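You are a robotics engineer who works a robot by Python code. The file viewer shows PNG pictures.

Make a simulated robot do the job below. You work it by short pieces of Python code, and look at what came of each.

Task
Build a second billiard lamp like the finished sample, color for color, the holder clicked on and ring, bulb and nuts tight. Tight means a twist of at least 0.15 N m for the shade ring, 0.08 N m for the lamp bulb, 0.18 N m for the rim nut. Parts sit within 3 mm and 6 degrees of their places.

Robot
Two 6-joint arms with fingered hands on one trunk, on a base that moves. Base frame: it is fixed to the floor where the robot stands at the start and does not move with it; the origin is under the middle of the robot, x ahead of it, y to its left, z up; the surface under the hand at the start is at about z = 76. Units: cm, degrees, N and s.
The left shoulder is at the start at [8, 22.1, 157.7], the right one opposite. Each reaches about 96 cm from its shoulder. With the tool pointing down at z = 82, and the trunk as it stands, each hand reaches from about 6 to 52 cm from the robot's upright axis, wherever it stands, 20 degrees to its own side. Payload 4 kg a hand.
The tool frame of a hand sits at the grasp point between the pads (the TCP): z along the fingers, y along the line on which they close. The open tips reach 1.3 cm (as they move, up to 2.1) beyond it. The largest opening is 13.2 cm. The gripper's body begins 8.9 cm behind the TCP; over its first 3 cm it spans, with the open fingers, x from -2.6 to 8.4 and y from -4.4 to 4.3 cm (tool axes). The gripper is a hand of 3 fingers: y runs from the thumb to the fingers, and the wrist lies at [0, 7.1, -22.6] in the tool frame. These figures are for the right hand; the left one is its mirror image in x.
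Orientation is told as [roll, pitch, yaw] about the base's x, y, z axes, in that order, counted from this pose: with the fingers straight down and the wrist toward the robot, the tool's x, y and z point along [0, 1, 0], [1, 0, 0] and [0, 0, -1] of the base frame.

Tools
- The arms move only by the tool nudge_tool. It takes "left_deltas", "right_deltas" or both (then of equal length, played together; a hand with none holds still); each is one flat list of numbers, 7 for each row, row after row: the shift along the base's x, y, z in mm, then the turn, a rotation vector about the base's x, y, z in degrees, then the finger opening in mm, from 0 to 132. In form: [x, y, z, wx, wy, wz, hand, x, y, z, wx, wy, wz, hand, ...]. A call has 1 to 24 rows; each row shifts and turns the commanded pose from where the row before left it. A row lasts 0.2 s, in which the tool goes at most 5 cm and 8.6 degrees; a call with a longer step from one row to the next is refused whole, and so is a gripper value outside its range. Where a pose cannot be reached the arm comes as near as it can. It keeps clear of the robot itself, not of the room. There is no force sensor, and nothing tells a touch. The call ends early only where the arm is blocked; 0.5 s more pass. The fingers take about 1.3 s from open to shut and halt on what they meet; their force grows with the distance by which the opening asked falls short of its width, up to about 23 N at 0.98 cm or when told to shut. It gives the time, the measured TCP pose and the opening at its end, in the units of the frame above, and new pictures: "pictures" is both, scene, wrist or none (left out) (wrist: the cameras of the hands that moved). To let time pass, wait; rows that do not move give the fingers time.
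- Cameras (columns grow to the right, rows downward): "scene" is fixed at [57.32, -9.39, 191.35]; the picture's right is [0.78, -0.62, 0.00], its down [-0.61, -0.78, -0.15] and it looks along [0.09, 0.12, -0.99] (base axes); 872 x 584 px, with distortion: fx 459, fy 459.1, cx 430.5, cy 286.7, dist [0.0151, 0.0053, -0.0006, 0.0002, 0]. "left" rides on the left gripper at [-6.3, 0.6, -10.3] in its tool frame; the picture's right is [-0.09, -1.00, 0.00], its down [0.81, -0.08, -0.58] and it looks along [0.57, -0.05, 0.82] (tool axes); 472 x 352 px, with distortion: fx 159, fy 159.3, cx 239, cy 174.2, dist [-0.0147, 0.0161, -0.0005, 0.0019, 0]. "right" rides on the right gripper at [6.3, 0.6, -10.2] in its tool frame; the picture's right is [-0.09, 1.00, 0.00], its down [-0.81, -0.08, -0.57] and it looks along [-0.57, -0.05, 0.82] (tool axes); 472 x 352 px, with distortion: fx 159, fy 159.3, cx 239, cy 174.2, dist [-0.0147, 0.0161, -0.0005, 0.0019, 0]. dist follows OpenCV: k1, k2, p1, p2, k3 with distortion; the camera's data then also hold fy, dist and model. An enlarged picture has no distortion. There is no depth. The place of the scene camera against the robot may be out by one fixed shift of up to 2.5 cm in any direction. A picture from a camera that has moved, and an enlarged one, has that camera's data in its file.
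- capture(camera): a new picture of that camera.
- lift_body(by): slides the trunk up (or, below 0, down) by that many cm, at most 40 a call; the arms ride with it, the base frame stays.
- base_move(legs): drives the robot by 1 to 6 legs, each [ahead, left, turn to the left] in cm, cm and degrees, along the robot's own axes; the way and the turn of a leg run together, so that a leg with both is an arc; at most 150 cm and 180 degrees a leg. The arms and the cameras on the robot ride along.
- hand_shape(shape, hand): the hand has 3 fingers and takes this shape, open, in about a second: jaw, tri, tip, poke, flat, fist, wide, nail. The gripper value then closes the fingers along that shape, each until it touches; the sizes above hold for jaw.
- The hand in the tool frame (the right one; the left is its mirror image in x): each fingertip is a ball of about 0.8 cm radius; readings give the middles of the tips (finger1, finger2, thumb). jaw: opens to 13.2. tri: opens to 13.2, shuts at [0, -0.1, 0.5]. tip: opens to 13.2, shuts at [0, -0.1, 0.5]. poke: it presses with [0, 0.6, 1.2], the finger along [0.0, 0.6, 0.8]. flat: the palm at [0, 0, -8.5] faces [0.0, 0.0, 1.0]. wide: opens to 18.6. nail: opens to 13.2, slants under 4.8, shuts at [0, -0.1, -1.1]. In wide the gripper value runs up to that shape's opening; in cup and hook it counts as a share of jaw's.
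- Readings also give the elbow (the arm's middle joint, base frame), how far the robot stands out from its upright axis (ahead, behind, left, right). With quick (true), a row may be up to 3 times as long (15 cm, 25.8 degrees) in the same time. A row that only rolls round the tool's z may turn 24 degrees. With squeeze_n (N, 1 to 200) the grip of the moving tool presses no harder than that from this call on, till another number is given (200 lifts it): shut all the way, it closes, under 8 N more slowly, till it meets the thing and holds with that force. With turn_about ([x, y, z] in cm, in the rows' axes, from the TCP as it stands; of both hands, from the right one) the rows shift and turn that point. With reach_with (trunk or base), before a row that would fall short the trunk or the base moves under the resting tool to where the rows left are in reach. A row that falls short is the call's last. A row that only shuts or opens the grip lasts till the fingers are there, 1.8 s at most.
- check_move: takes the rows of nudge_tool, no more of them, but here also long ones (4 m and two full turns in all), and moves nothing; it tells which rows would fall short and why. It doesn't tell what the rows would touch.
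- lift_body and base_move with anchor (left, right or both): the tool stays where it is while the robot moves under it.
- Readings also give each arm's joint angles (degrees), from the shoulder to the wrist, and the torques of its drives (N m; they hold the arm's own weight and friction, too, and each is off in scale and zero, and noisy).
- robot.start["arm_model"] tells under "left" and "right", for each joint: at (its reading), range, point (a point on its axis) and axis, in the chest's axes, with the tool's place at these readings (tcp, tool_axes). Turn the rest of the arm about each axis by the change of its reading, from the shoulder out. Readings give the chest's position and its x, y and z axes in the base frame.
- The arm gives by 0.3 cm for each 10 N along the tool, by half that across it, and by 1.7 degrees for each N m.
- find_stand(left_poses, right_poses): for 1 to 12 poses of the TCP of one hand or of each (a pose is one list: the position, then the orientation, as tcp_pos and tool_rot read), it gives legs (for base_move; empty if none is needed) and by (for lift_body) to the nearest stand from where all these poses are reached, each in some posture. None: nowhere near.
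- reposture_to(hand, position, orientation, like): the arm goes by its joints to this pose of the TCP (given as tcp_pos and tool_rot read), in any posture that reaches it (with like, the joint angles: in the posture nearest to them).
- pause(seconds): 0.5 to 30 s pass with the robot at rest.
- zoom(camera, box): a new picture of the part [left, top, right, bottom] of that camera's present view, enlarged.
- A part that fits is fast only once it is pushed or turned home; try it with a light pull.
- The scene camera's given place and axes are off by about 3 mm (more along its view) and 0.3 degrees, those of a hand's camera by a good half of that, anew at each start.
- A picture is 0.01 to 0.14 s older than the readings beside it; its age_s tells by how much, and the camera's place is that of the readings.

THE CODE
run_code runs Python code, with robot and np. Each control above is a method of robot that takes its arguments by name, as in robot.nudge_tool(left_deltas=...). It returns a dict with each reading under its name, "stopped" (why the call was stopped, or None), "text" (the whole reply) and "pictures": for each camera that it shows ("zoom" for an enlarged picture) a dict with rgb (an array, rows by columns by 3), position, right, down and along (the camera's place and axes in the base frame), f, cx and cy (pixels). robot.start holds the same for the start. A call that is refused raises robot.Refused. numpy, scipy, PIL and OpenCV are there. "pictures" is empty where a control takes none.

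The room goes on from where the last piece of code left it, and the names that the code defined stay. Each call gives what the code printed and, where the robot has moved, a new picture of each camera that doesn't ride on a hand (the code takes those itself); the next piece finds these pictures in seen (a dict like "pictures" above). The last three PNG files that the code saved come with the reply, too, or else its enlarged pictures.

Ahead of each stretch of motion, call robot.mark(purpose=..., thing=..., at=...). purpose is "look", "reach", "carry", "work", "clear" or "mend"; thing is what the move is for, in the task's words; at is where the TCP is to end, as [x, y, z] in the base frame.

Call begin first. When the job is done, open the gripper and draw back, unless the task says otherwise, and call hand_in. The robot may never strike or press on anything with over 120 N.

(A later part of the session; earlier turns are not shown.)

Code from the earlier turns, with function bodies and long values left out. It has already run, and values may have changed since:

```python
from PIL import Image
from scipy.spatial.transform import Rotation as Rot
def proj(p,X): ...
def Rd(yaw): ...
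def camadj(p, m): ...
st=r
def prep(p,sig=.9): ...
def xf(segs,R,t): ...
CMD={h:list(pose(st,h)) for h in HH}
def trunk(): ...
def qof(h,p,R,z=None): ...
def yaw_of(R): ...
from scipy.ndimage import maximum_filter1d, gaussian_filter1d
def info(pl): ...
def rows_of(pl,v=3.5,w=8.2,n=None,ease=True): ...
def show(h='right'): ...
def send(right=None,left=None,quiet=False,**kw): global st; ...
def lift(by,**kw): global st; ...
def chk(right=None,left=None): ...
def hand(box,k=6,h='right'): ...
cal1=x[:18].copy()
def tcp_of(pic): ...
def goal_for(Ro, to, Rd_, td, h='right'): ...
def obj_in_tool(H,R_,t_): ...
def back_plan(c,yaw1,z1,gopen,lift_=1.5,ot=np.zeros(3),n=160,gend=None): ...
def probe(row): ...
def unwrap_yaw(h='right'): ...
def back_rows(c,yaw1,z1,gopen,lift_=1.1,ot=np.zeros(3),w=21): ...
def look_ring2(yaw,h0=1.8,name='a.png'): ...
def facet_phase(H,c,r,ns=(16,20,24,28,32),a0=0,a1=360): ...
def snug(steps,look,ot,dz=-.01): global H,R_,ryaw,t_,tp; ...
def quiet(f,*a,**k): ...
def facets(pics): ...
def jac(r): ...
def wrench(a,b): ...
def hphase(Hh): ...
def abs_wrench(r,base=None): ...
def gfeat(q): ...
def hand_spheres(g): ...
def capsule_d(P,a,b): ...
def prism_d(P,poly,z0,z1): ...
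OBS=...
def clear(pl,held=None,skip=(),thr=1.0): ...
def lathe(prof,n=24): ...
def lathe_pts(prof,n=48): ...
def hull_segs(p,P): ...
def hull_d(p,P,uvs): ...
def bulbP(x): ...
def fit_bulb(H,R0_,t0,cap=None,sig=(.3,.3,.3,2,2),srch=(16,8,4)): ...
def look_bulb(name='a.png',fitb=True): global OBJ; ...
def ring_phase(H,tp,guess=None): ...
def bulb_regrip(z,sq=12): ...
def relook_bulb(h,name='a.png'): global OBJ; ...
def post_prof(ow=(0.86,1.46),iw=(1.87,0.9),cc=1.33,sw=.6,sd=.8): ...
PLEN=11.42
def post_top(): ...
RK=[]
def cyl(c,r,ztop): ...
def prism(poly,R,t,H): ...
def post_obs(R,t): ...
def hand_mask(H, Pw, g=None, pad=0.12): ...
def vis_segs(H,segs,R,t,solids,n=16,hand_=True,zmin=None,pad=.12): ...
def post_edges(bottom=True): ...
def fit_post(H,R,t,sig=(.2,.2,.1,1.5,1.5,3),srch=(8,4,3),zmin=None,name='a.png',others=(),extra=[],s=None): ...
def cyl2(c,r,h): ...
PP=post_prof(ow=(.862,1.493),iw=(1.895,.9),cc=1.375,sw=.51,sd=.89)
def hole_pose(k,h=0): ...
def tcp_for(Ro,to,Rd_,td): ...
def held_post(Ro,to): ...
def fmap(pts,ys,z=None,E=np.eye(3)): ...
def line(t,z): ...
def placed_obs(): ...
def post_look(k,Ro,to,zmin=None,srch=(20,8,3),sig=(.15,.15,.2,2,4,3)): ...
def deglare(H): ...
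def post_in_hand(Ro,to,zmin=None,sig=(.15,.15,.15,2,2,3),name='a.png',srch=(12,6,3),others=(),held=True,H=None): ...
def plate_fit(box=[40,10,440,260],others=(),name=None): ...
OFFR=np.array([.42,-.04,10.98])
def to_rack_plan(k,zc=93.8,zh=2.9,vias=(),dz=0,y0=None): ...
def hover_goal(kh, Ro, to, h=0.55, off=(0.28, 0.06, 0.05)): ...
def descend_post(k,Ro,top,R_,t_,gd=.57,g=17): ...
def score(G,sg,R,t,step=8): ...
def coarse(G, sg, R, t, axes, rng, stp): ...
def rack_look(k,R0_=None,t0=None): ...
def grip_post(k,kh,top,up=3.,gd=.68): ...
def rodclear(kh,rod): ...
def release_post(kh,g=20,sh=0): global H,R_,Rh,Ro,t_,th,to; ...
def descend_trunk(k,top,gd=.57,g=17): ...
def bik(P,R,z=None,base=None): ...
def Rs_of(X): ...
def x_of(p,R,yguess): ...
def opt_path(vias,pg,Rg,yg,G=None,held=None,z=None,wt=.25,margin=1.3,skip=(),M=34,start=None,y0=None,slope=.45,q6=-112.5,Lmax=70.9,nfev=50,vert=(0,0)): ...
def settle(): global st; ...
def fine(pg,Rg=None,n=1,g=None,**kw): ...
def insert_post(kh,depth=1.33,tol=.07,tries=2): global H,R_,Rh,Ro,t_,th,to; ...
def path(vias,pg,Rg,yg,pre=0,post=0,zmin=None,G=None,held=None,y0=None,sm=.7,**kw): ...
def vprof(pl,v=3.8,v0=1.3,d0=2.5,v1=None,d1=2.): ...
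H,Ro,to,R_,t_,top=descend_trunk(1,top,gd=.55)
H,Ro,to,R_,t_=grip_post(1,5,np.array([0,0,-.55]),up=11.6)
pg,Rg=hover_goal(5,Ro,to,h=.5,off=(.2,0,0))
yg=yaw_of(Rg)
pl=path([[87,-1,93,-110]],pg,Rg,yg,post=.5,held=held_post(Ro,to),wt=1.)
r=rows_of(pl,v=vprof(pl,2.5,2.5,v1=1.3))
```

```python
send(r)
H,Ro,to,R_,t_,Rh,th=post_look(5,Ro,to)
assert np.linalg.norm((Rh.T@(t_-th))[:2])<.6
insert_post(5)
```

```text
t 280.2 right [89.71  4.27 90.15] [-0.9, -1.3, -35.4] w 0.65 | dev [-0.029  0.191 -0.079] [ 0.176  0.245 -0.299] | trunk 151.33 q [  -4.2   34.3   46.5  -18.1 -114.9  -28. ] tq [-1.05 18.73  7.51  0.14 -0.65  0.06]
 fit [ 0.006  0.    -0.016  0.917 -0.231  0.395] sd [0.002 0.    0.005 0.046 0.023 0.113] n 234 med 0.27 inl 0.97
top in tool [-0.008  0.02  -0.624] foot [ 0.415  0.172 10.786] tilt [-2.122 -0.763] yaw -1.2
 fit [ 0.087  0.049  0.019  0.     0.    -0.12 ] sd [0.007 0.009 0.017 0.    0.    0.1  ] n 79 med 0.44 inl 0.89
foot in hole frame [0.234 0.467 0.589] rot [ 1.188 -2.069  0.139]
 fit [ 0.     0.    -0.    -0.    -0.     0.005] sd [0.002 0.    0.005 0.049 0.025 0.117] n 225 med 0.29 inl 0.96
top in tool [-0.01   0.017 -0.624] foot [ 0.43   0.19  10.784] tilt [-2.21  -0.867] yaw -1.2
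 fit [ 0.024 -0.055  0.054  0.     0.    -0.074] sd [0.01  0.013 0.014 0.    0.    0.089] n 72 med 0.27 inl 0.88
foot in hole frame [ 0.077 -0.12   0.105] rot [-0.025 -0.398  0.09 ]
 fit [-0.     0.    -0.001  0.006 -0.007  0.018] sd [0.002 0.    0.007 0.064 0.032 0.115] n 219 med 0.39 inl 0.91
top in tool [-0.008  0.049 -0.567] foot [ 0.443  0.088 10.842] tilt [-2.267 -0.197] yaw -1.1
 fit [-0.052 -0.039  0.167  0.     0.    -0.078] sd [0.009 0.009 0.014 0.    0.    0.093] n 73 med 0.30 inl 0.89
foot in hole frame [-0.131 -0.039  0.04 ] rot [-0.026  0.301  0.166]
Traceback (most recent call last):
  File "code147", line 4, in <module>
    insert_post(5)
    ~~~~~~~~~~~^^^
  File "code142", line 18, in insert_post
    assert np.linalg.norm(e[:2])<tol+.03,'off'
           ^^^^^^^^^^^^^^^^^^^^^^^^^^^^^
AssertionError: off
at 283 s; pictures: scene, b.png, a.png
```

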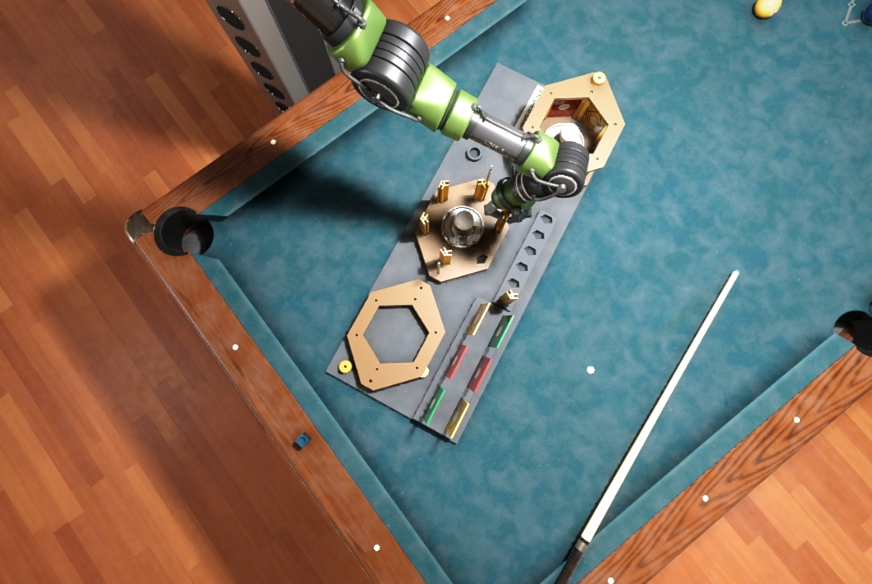

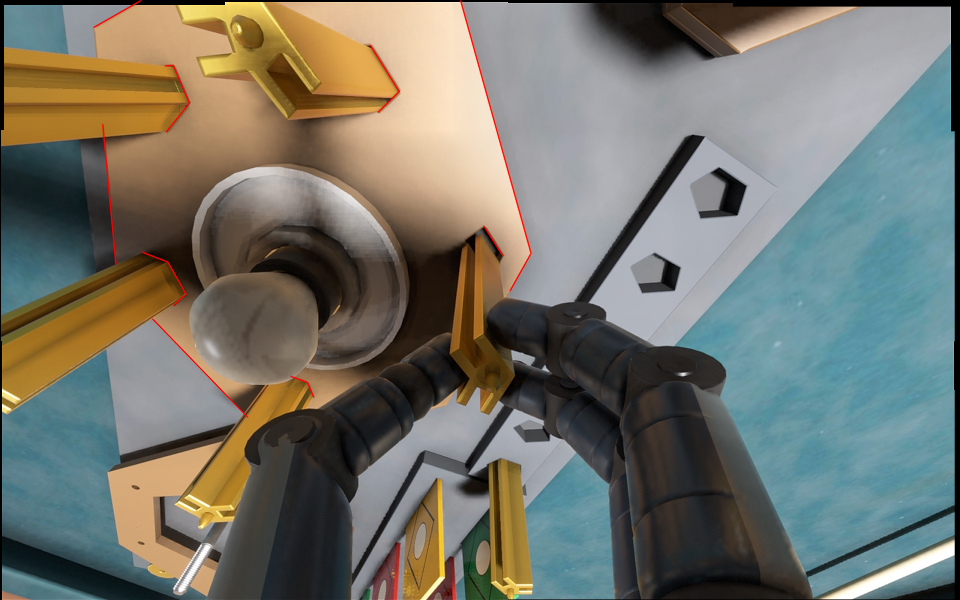

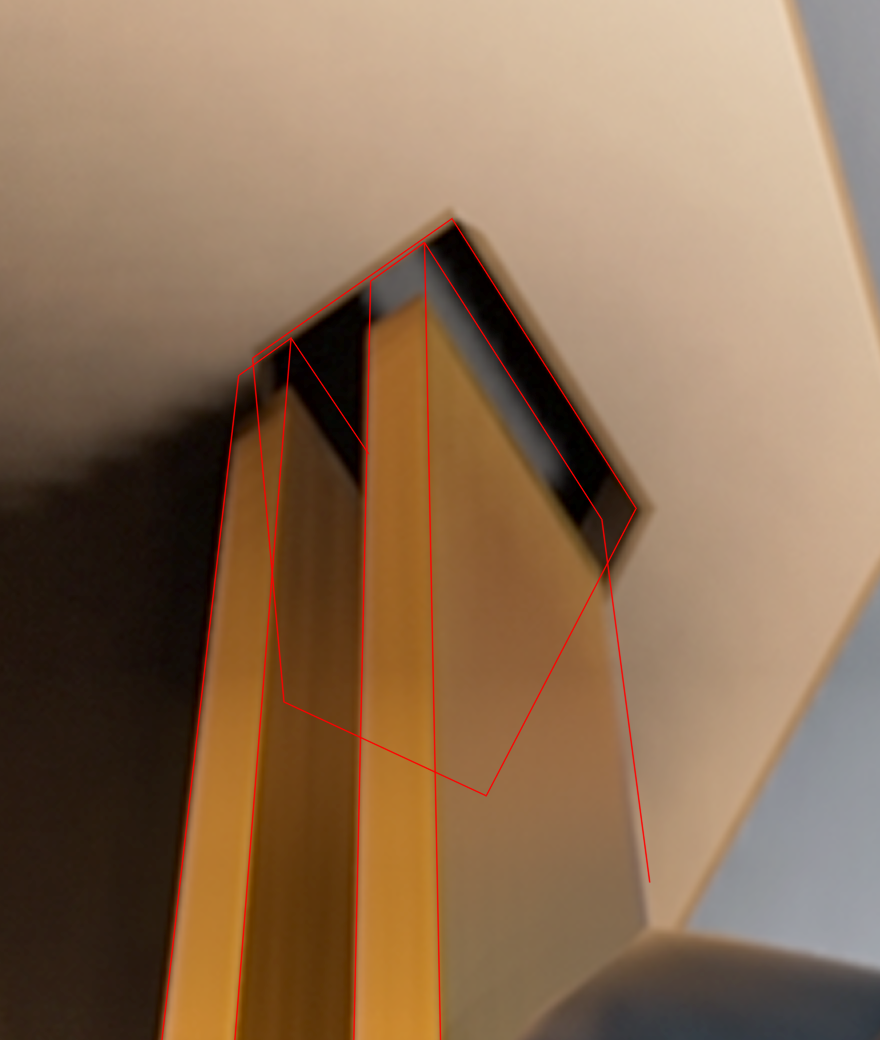

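```python
def energy_fn(G):
    f=prep(G); gx=np.gradient(f,axis=2); gy=np.gradient(f,axis=1)
    def E(P,T_):
        u=proj(G,P); ix=np.clip(np.round(u).astype(int),0,[f.shape[2]-1,f.shape[1]-1])
        g=np.sqrt(((gx[:,ix[:,1],ix[:,0]]*T_[:,1]-gy[:,ix[:,1],ix[:,0]]*T_[:,0])**2).mean(0)); return np.sqrt(np.minimum(g,12))
    return E
def samples(G,sg,R,t,step=8):
    P=[];T_=[]
    for (A,B),(a,b) in zip(xf(sg,R,t),sg):
        u=proj(G,np.array([A,B])); d=u[1]-u[0]; n=max(2,int(np.linalg.norm(d)/step)); ts=(np.arange(n)+.5)/n; P+=list(a+ts[:,None]*(b-a)); T_+=[d/max(1e-9,np.linalg.norm(d))]*n
    return np.array(P),np.array(T_)
def coarse_rot(G,sg,R,t,piv,rx,ry,stp=.15,wfun=None):
    E=energy_fn(G); P,T_=samples(G,sg,R,t,5); w=1 if wfun is None else wfun(P); best=(-1,)
    for a in np.arange(-rx,rx+1e-6,stp):
        for b in np.arange(-ry,ry+1e-6,stp):
            R2=R@Rot.from_rotvec([a,b,0],degrees=True).as_matrix(); t2=t+R@piv-R2@piv; s=(E(P@R2.T+t2,T_)*w).sum()
            if s>best[0]: best=(s,R2,t2)
    return best[1:]
def post_in_hand(Ro,to,zmin=None,sig=(.15,.15,.15,2,2,3),name='a.png',srch=(12,6,3),others=(),held=True,H=None):
    H=H or hand([185,80,305,225],k=6); p_,Rt=tcp_of(camadj(H,-cal1[12:18]))
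    if held:
        top=to+Ro[:,2]*PLEN; to=to+[-.01-top[0],0,0]; sig=(sig[0],1e-4,*sig[2:])
    G=deglare(H); G.pop('_f',None); R,t=Rt@Ro,p_+Rt@to
    if zmin is None:
        sg=vis_segs(H,post_edges(),R,t,[prism(PP,R,t,PLEN)]); R,t=coarse_rot(G,sg,R,t,np.array([0,0,PLEN-1.1]),3.5,4.5,wfun=lambda P:np.where(P[:,2]<.01,3,1)); srch=(8,5,3)
    R_,t_=fit_post(G,R,t,zmin=zmin,sig=sig,name=name,srch=srch,others=others)
    Ro,to=obj_in_tool(H,R_,t_); print('top in tool',to+Ro[:,2]*PLEN,'foot',to,'tilt',np.degrees(Ro[:2,2]),'yaw %.1f'%np.degrees(Ro[0,0]))
    return H,Ro,to,R_,t_
H,Ro,to,R_,t_,Rh,th=post_look(5,Ro,to); show()
```

```text
fit [ 0.  0.  0.  0.  0. -0.] sd [0.002 0.    0.005 0.054 0.025 0.119] n 226 med 0.29 inl 0.98
top in tool [ 0.013  0.046 -0.613] foot [ 0.214  0.045 10.803] tilt [-1.009  0.009] yaw -1.4
 fit [-0.058 -0.046  0.17   0.     0.    -0.109] sd [0.01  0.011 0.014 0.    0.    0.089] n 78 med 0.38 inl 0.87
foot in hole frame [-0.172 -0.253  0.084] rot [-1.294  0.475 -0.085]
t 283.4 right [89.48  3.98 89.69] [-2.1, 0.4, -35.4] w 0.57 | dev [-0.245  0.046 -0.155] [-0.104 -0.044 -0.17 ] | trunk 151.33 q [  -4.8   36.4   41.6  -19.3 -113.6  -26.5] tq [-1.31 19.49  6.52  0.07 -0.55  0.1 ]
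at 283 s; pictures: b.png, a.png
```

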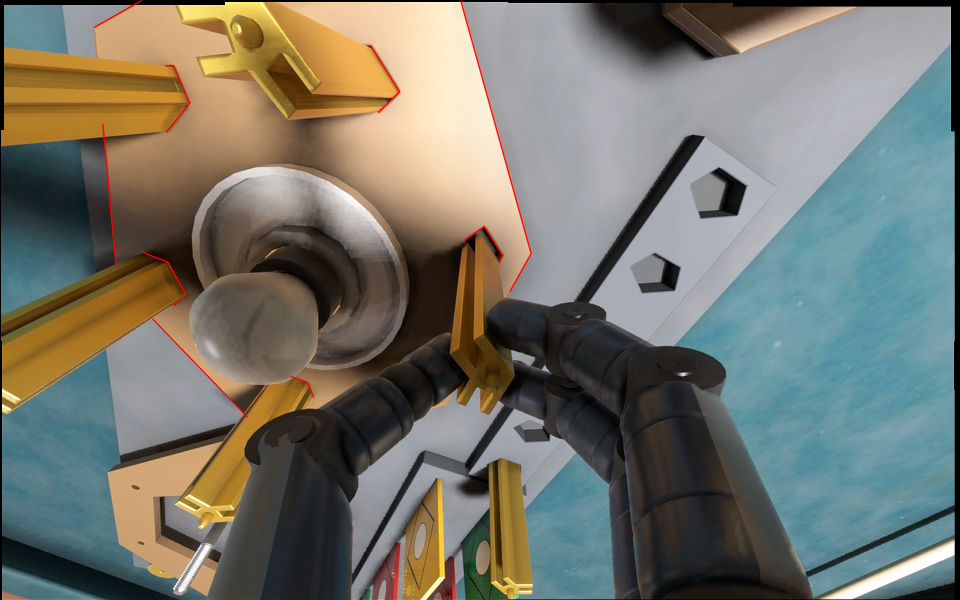

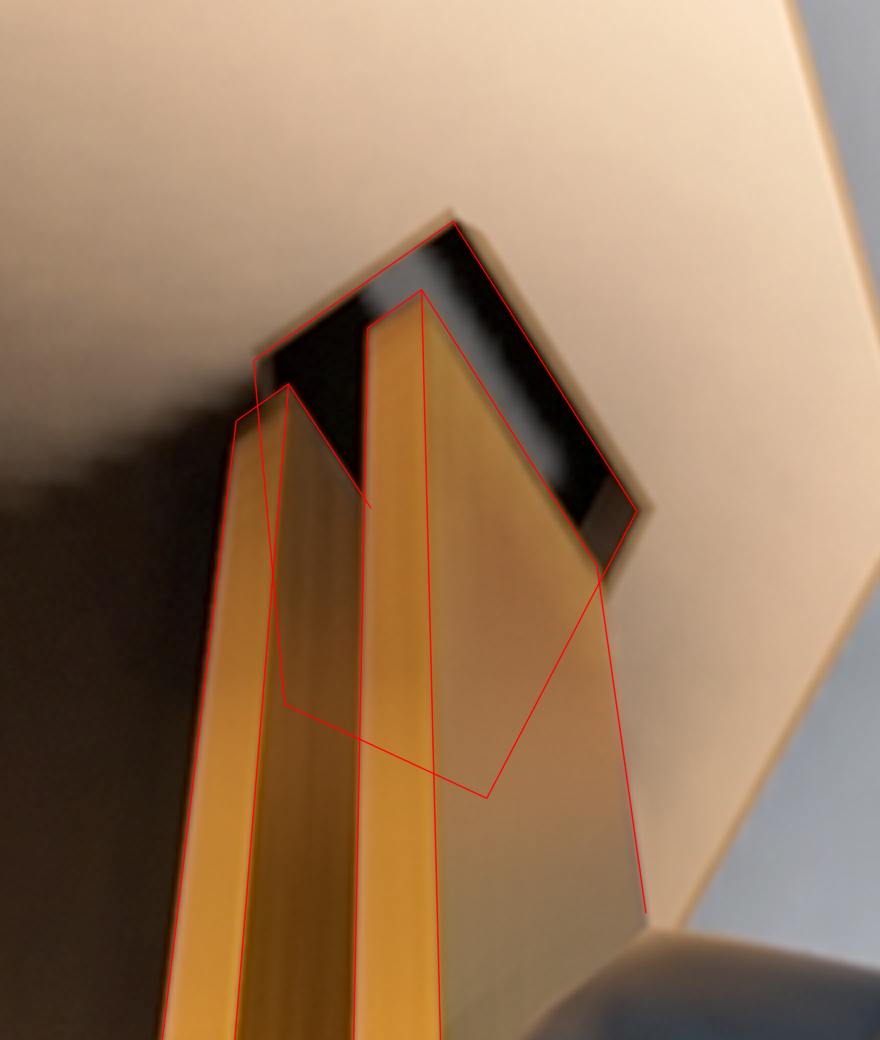

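```python
pg,Rg=goal_for(R_,t_,Rh,th+[0,0,.25]); fine(pg,Rg,n=2)
H,Ro,to,R_,t_,Rh,th=post_look(5,Ro,to)
insert_post(5,tries=0)
```

```text
fit [ 0.  0. -0.  0. -0.  0.] sd [0.002 0.    0.005 0.061 0.026 0.119] n 221 med 0.31 inl 0.99
top in tool [-0.006  0.047 -0.572] foot [ 0.211  0.016 10.844] tilt [-1.089  0.155] yaw -1.4
 fit [ 0.003 -0.038  0.084  0.     0.    -0.055] sd [0.008 0.009 0.014 0.    0.    0.09 ] n 76 med 0.31 inl 0.89
foot in hole frame [-0.049  0.041  0.212] rot [ 0.18   0.095 -0.039]
t 285.7 right [89.81  3.97 89.47] [-0.7, 0.0, -35.2] w 0.57 | dev [0.01  0.079 0.017] [ 0.053 -0.025 -0.062] | trunk 150.72 q [  -4.4   36.8   41.1  -18.3 -113.5  -27.2] tq [-1.43 19.09  6.58  0.14 -0.59  0.13]
 fit [-0.     0.    -0.     0.001 -0.     0.   ] sd [0.002 0.    0.006 0.166 0.031 0.124] n 203 med 0.32 inl 1.00
top in tool [-0.01   0.049 -0.564] foot [ 0.225  0.014 10.852] tilt [-1.177  0.174] yaw -1.4
 fit [ 0.056 -0.089  0.059  0.     0.    -0.108] sd [0.007 0.009 0.014 0.    0.    0.097] n 71 med 0.30 inl 0.93
foot in hole frame [ 0.043  0.086 -0.361] rot [ 0.277  0.209 -0.048]
t 286.6 right [89.6   4.08 88.46] [-0.7, 0.0, -35.2] w 0.56 | dev [-0.2    0.189 -0.024] [ 0.053 -0.025 -0.062] | trunk 149.93 q [  -4.3   36.7   41.1  -18.3 -113.4  -27.2] tq [-1.06 19.78  6.5   0.17 -0.51  0.15]
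 fit [ 0.     0.     0.    -0.001  0.    -0.   ] sd [0.002 0.    0.005 0.172 0.033 0.122] n 203 med 0.30 inl 0.97
top in tool [-0.01   0.045 -0.569] foot [ 0.198  0.032 10.848] tilt [-1.042  0.062] yaw -1.4
 fit [ 0.076  0.011  0.037  0.     0.    -0.106] sd [0.008 0.009 0.014 0.    0.    0.106] n 69 med 0.28 inl 0.87
foot in hole frame [-0.02   0.064 -1.292] rot [ 0.201 -0.043 -0.124]
at 287 s; pictures: scene, b.png, a.png
```

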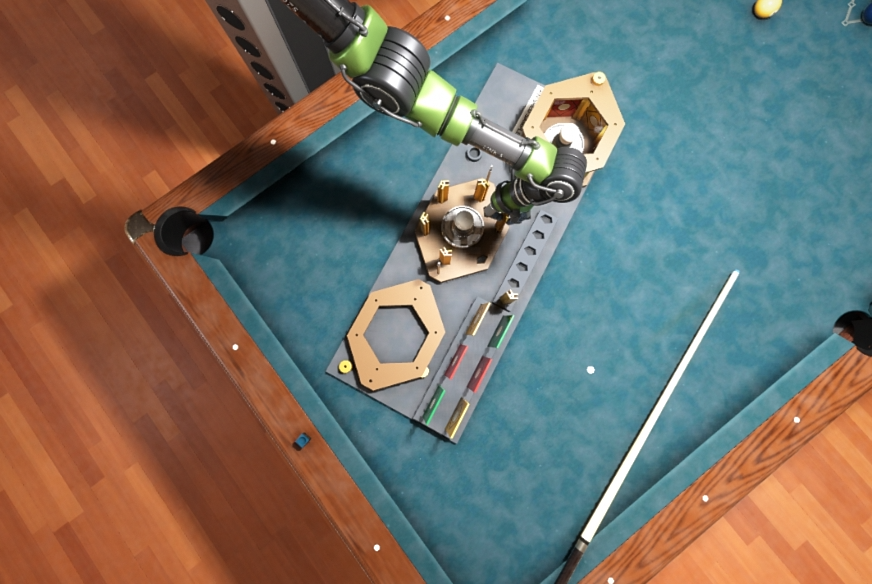

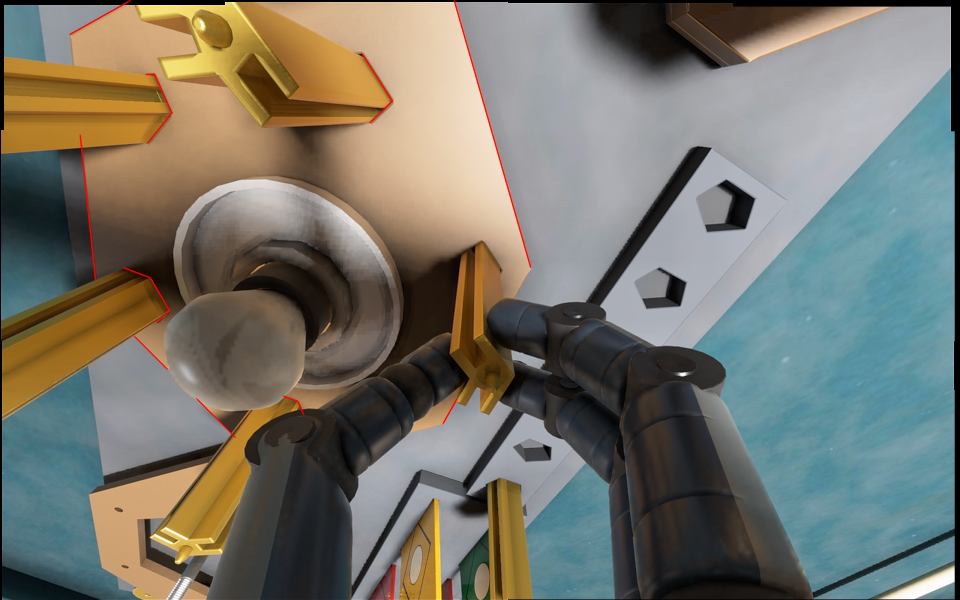

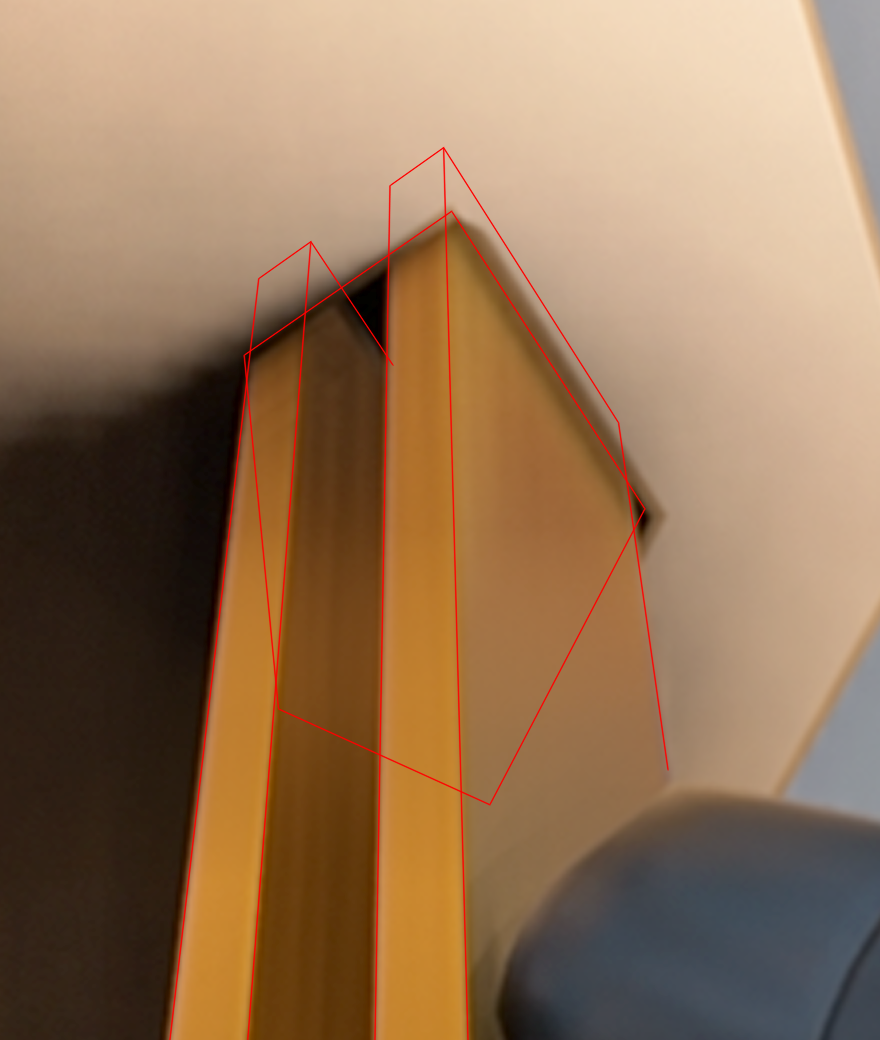

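```python
release_post(5)
p0=CMD['right'][0]; pg=RK[0][1]+OFFR+[-.1,-.15,2.9]; dz=trunk()-51.3-pg[2]; print(dz,qof('right',pg+[0,0,dz],Rd(-156.45)))
pl=path([[86,-2,94,-90]],pg+[0,0,dz],Rd(-156.45),-156.45,pre=3.3,zmin=91.5,wt=.25)
r=rows_of(pl,v=vprof(pl)); print(len(r)); chk(r)
```

```text
fit [-0.     0.     0.    -0.013  0.003 -0.002] sd [0.002 0.    0.006 0.178 0.035 0.111] n 231 med 0.34 inl 0.92
top in tool [-0.01   0.014 -0.534] foot [ 0.237  0.004 10.883] tilt [-1.242  0.048] yaw -0.9
 fit [ 0.073  0.015  0.051 -0.     0.    -0.128] sd [0.007 0.008 0.013 0.    0.    0.104] n 74 med 0.31 inl 0.91
foot in hole frame [-0.019  0.09  -1.343] rot [ 0.412 -0.056  0.422]
8.029963993684348 [ 19.163  51.479   0.     31.195  37.625 -95.626  71.215]
right out of reach 0 tilt 0 qmin [  -5.   35.   31.  -19. -120.  -30.] qmax [ 19.  51.  50.  38. -96.  71.] jump 0.5
clear {}
right out of reach 0 tilt 0 qmin [  -5.   36.   31.  -19. -120.  -29.] qmax [ 19.  51.  49.  38. -96.  71.] jump 0.6
clear {'post5': (0.26, 0.0, 26)}
18
right hand would fall short: row 2, 3 (row 2: joint 5 at its end (1 is at the shoulder); short by 1.1 cm and 0.0 degrees; another posture of the arm reaches the last pose; with reach_with the robot looks for a place from which the rows are in reach)
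at 288 s; pictures: scene, b.png, a.png
```

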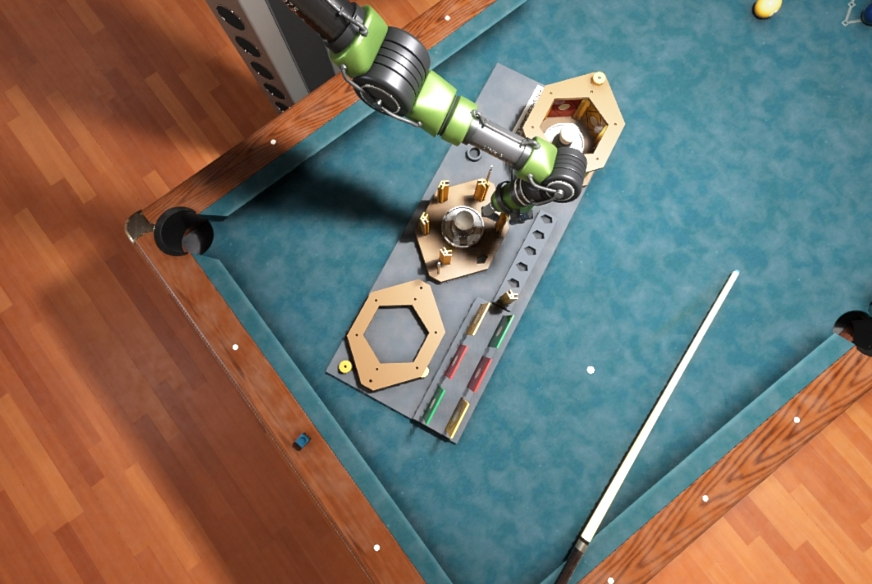

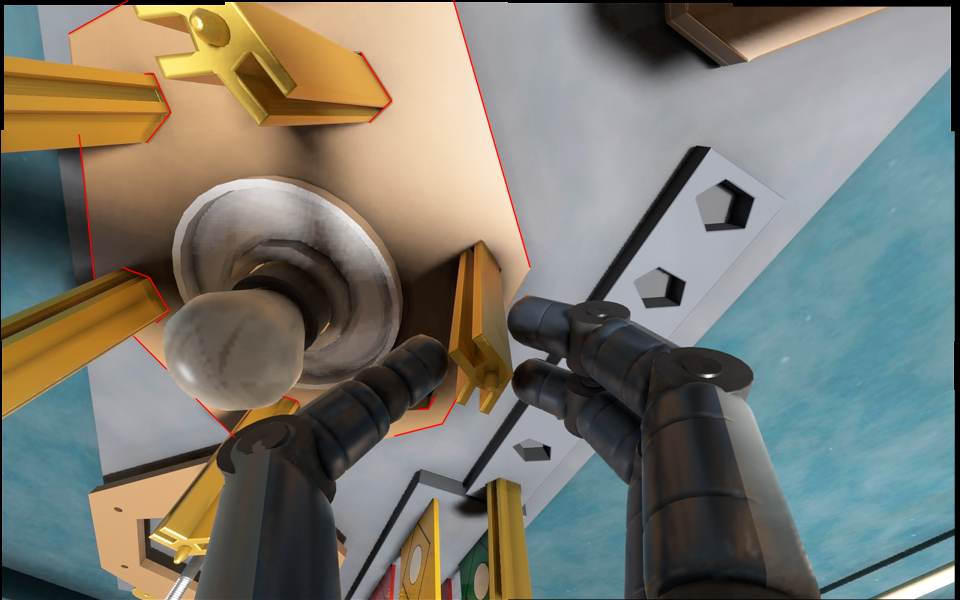

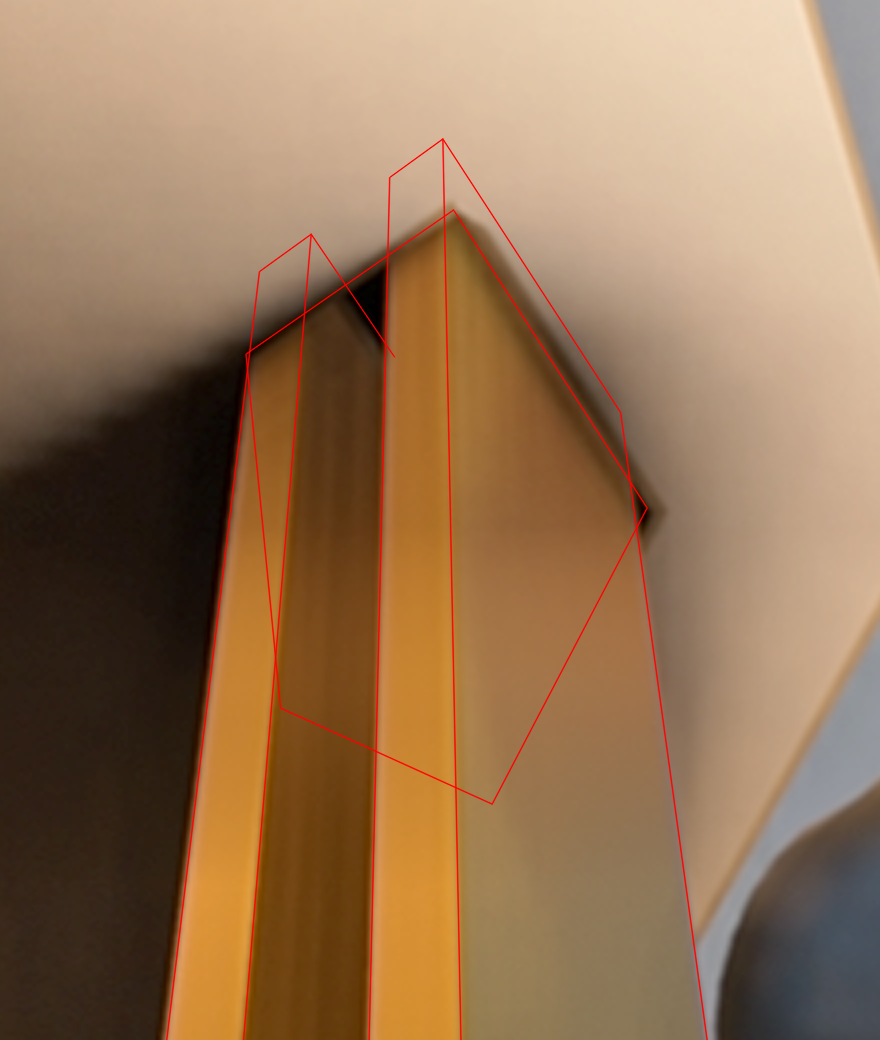

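```python
lift(3.2)
dz=trunk()-51.3-pg[2]
pl=path([[86,-2,96,-90]],pg+[0,0,dz],Rd(-156.45),-156.45,zmin=91.5,wt=.25)
r=rows_of(pl,v=3.5); print(len(r)); 
txt=robot.check_move(right_deltas=[float(x) for x in r.ravel()])['text']; print(txt[:200]); assert 'every row' in txt
robot.mark(purpose='reach',thing='post',at=[float(x) for x in pg-[0,0,2.9]])
send(r); lift(-dz)
H,Ro,to,R_,t_,top=rack_look(0)
H,Ro,to,R_,t_,top=descend_trunk(0,top,gd=.6)
```

```text
t 289.0 right [89.62  4.01 91.51] [-0.7, 0.0, -35.2] w 2.01 | dev [-0.18   0.119 -0.174] [ 0.053 -0.025 -0.062] | trunk 152.97 q [  -4.3   36.8   40.9  -18.3 -113.3  -27.2] tq [-1.26 18.39  6.88  0.12 -0.62 -0.01]
right out of reach 0 tilt 2 qmin [  -5.   37.   31.  -18. -113.  -27.] qmax [ 19.  51.  40.  38. -96.  71.] jump 0.4
clear {'floor': (1.47, 0.0, 12)}
right out of reach 0 tilt 2 qmin [  -5.   37.   31.  -18. -113.  -27.] qmax [ 19.  51.  40.  38. -96.  71.] jump 0.4
clear {}
17
every row is in reach
right fingertips at the last pose, as now bent (base frame): [[78.4, -12.7, 101.1], [77.5, -10.5, 101.1], [81.3, -10.1, 101.2]]
t 293.8 right [ 79.71 -10.91 101.51] [-0.3, -0.1, -156.6] w 2.01 | dev [-0.081  0.135 -0.16 ] [ 0.237  0.211 -0.148] | trunk 152.99 q [ 19.5  51.   31.9  37.8 -96.   71.5] tq [-1.58 23.39  6.87  0.86 -0.2   0.07]
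t 295.8 right [ 79.64 -10.79  90.51] [-0.2, -0.1, -156.6] w 2.01 | dev [-0.151  0.255 -0.09 ] [ 0.145  0.171 -0.147] | trunk 141.85 q [ 19.5  50.8  32.4  37.8 -96.2  71.7] tq [-1.41 23.34  6.71  0.79 -0.16  0.06]
 fit [ 0.     0.002  0.004 -0.01   0.    -0.001] sd [0.002 0.013 0.027 0.192 0.035 0.103] n 198 med 0.15 inl 0.88
top [ 79.478 -11.05   88.359] in tool [0.09  0.124 2.31 ] tilt [-0.285  0.11 ] yaw -2.1
shift [-0.077 -0.132 -2.91 ]
t 297.6 right [ 79.51 -11.12  87.64] [-0.3, -0.1, -156.7] w 1.63 | dev [-0.204  0.057 -0.05 ] [ 0.237  0.211 -0.248] | trunk 139.35 q [ 19.6  51.9  29.6  37.7 -94.9  70.6] tq [-1.72 23.82  6.93  0.87 -0.22  0.01]
 fit [-0.     0.002  0.003 -0.016  0.001 -0.007] sd [0.002 0.011 0.018 0.154 0.03  0.092] n 219 med 0.21 inl 0.90
top [ 79.626 -10.967  88.316] in tool [-0.005 -0.024 -0.573] tilt [-0.135  0.138] yaw -2.0
at 298 s; pictures: scene, a.png
```

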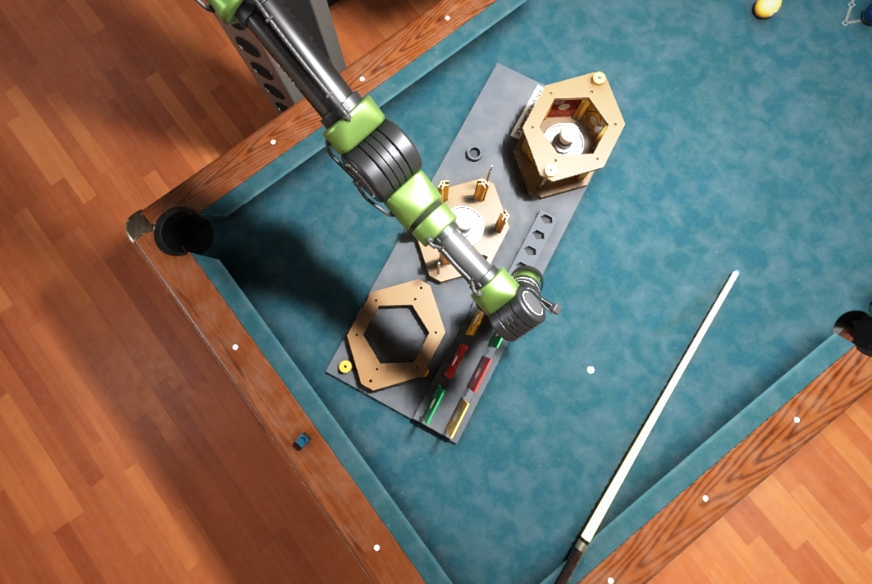

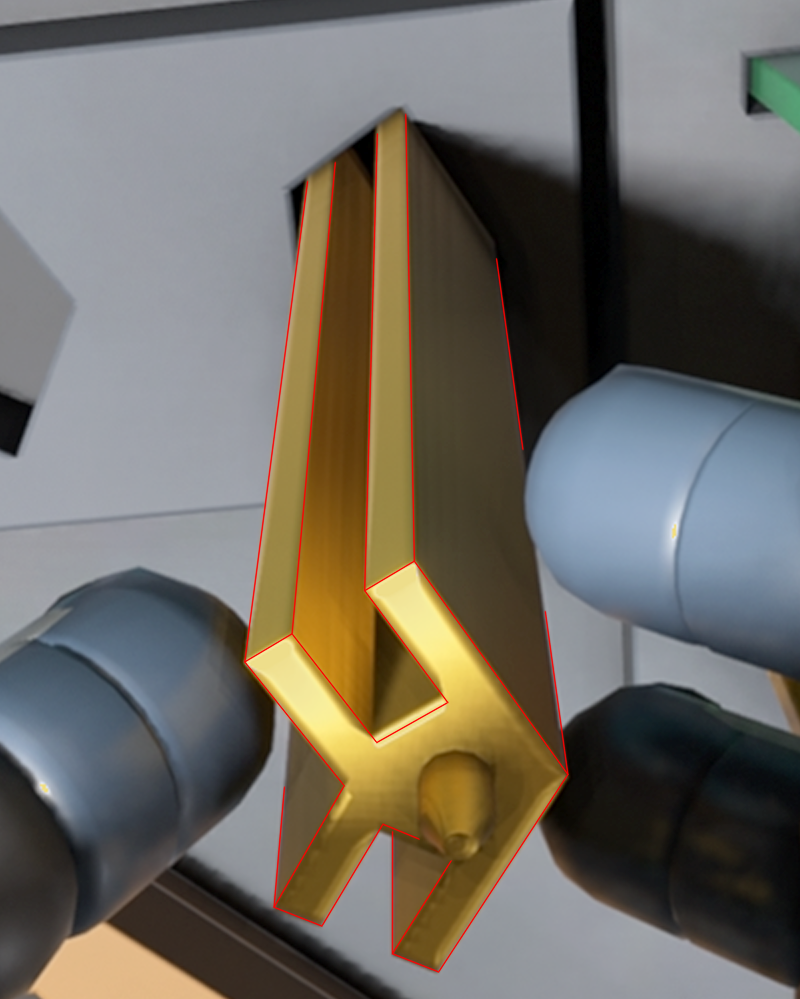

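```python
HP1=hand([260,60,472,250],k=6)
H,Ro,to,R_,t_=grip_post(0,4,np.array([0,0,-.58]),up=13.)
HP2=hand([260,40,472,220],k=6)
Image.fromarray(HP1['rgb']).save('b.png'); Image.fromarray(HP2['rgb']).save('c.png')
pg,Rg=hover_goal(4,Ro,to,h=.6,off=(.2,-.1,.05)); yg=yaw_of(Rg); print(pg,yg)
pl=path([],pg,Rg,yg,post=.5,held=held_post(Ro,to),wt=1.)
r=rows_of(pl,v=vprof(pl,2.3,2.3,v1=1.2)); print(len(r)); chk(r)
```

```text
width 0.52
t 301.1 right [ 79.52 -11.09 100.57] [-0.3, -0.1, -156.6] w 0.6 | dev [-0.194  0.087 -0.12 ] [ 0.237  0.211 -0.148] | trunk 152.2 q [ 19.5  51.7  30.2  37.7 -95.2  70.8] tq [-1.45 22.78  7.41  0.92 -0.37  0.09]
 fit [-0.    -0.     0.     0.    -0.003  0.002] sd [0.002 0.    0.005 0.054 0.028 0.103] n 230 med 0.30 inl 0.90
top in tool [-0.013 -0.015 -0.781] foot [ 0.052 -0.261 10.638] tilt [-0.325  1.23 ] yaw -4.5
[81.421  0.198 90.197] -91.90157854739913
right out of reach 0 tilt 0 qmin [  10.   40.   29.   10. -113.   17.] qmax [ 19.  52.  36.  38. -95.  70.] jump 0.2
clear {'plate': (0.96, 0.99, 'held')}
right out of reach 0 tilt 0 qmin [  10.   40.   29.   10. -112.   17.] qmax [ 19.  52.  36.  38. -95.  70.] jump 0.2
clear {'plate': (0.49, 0.99, 'held')}
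10
every row is in reach
at 301 s; pictures: scene, a.png, b.png, c.png
```

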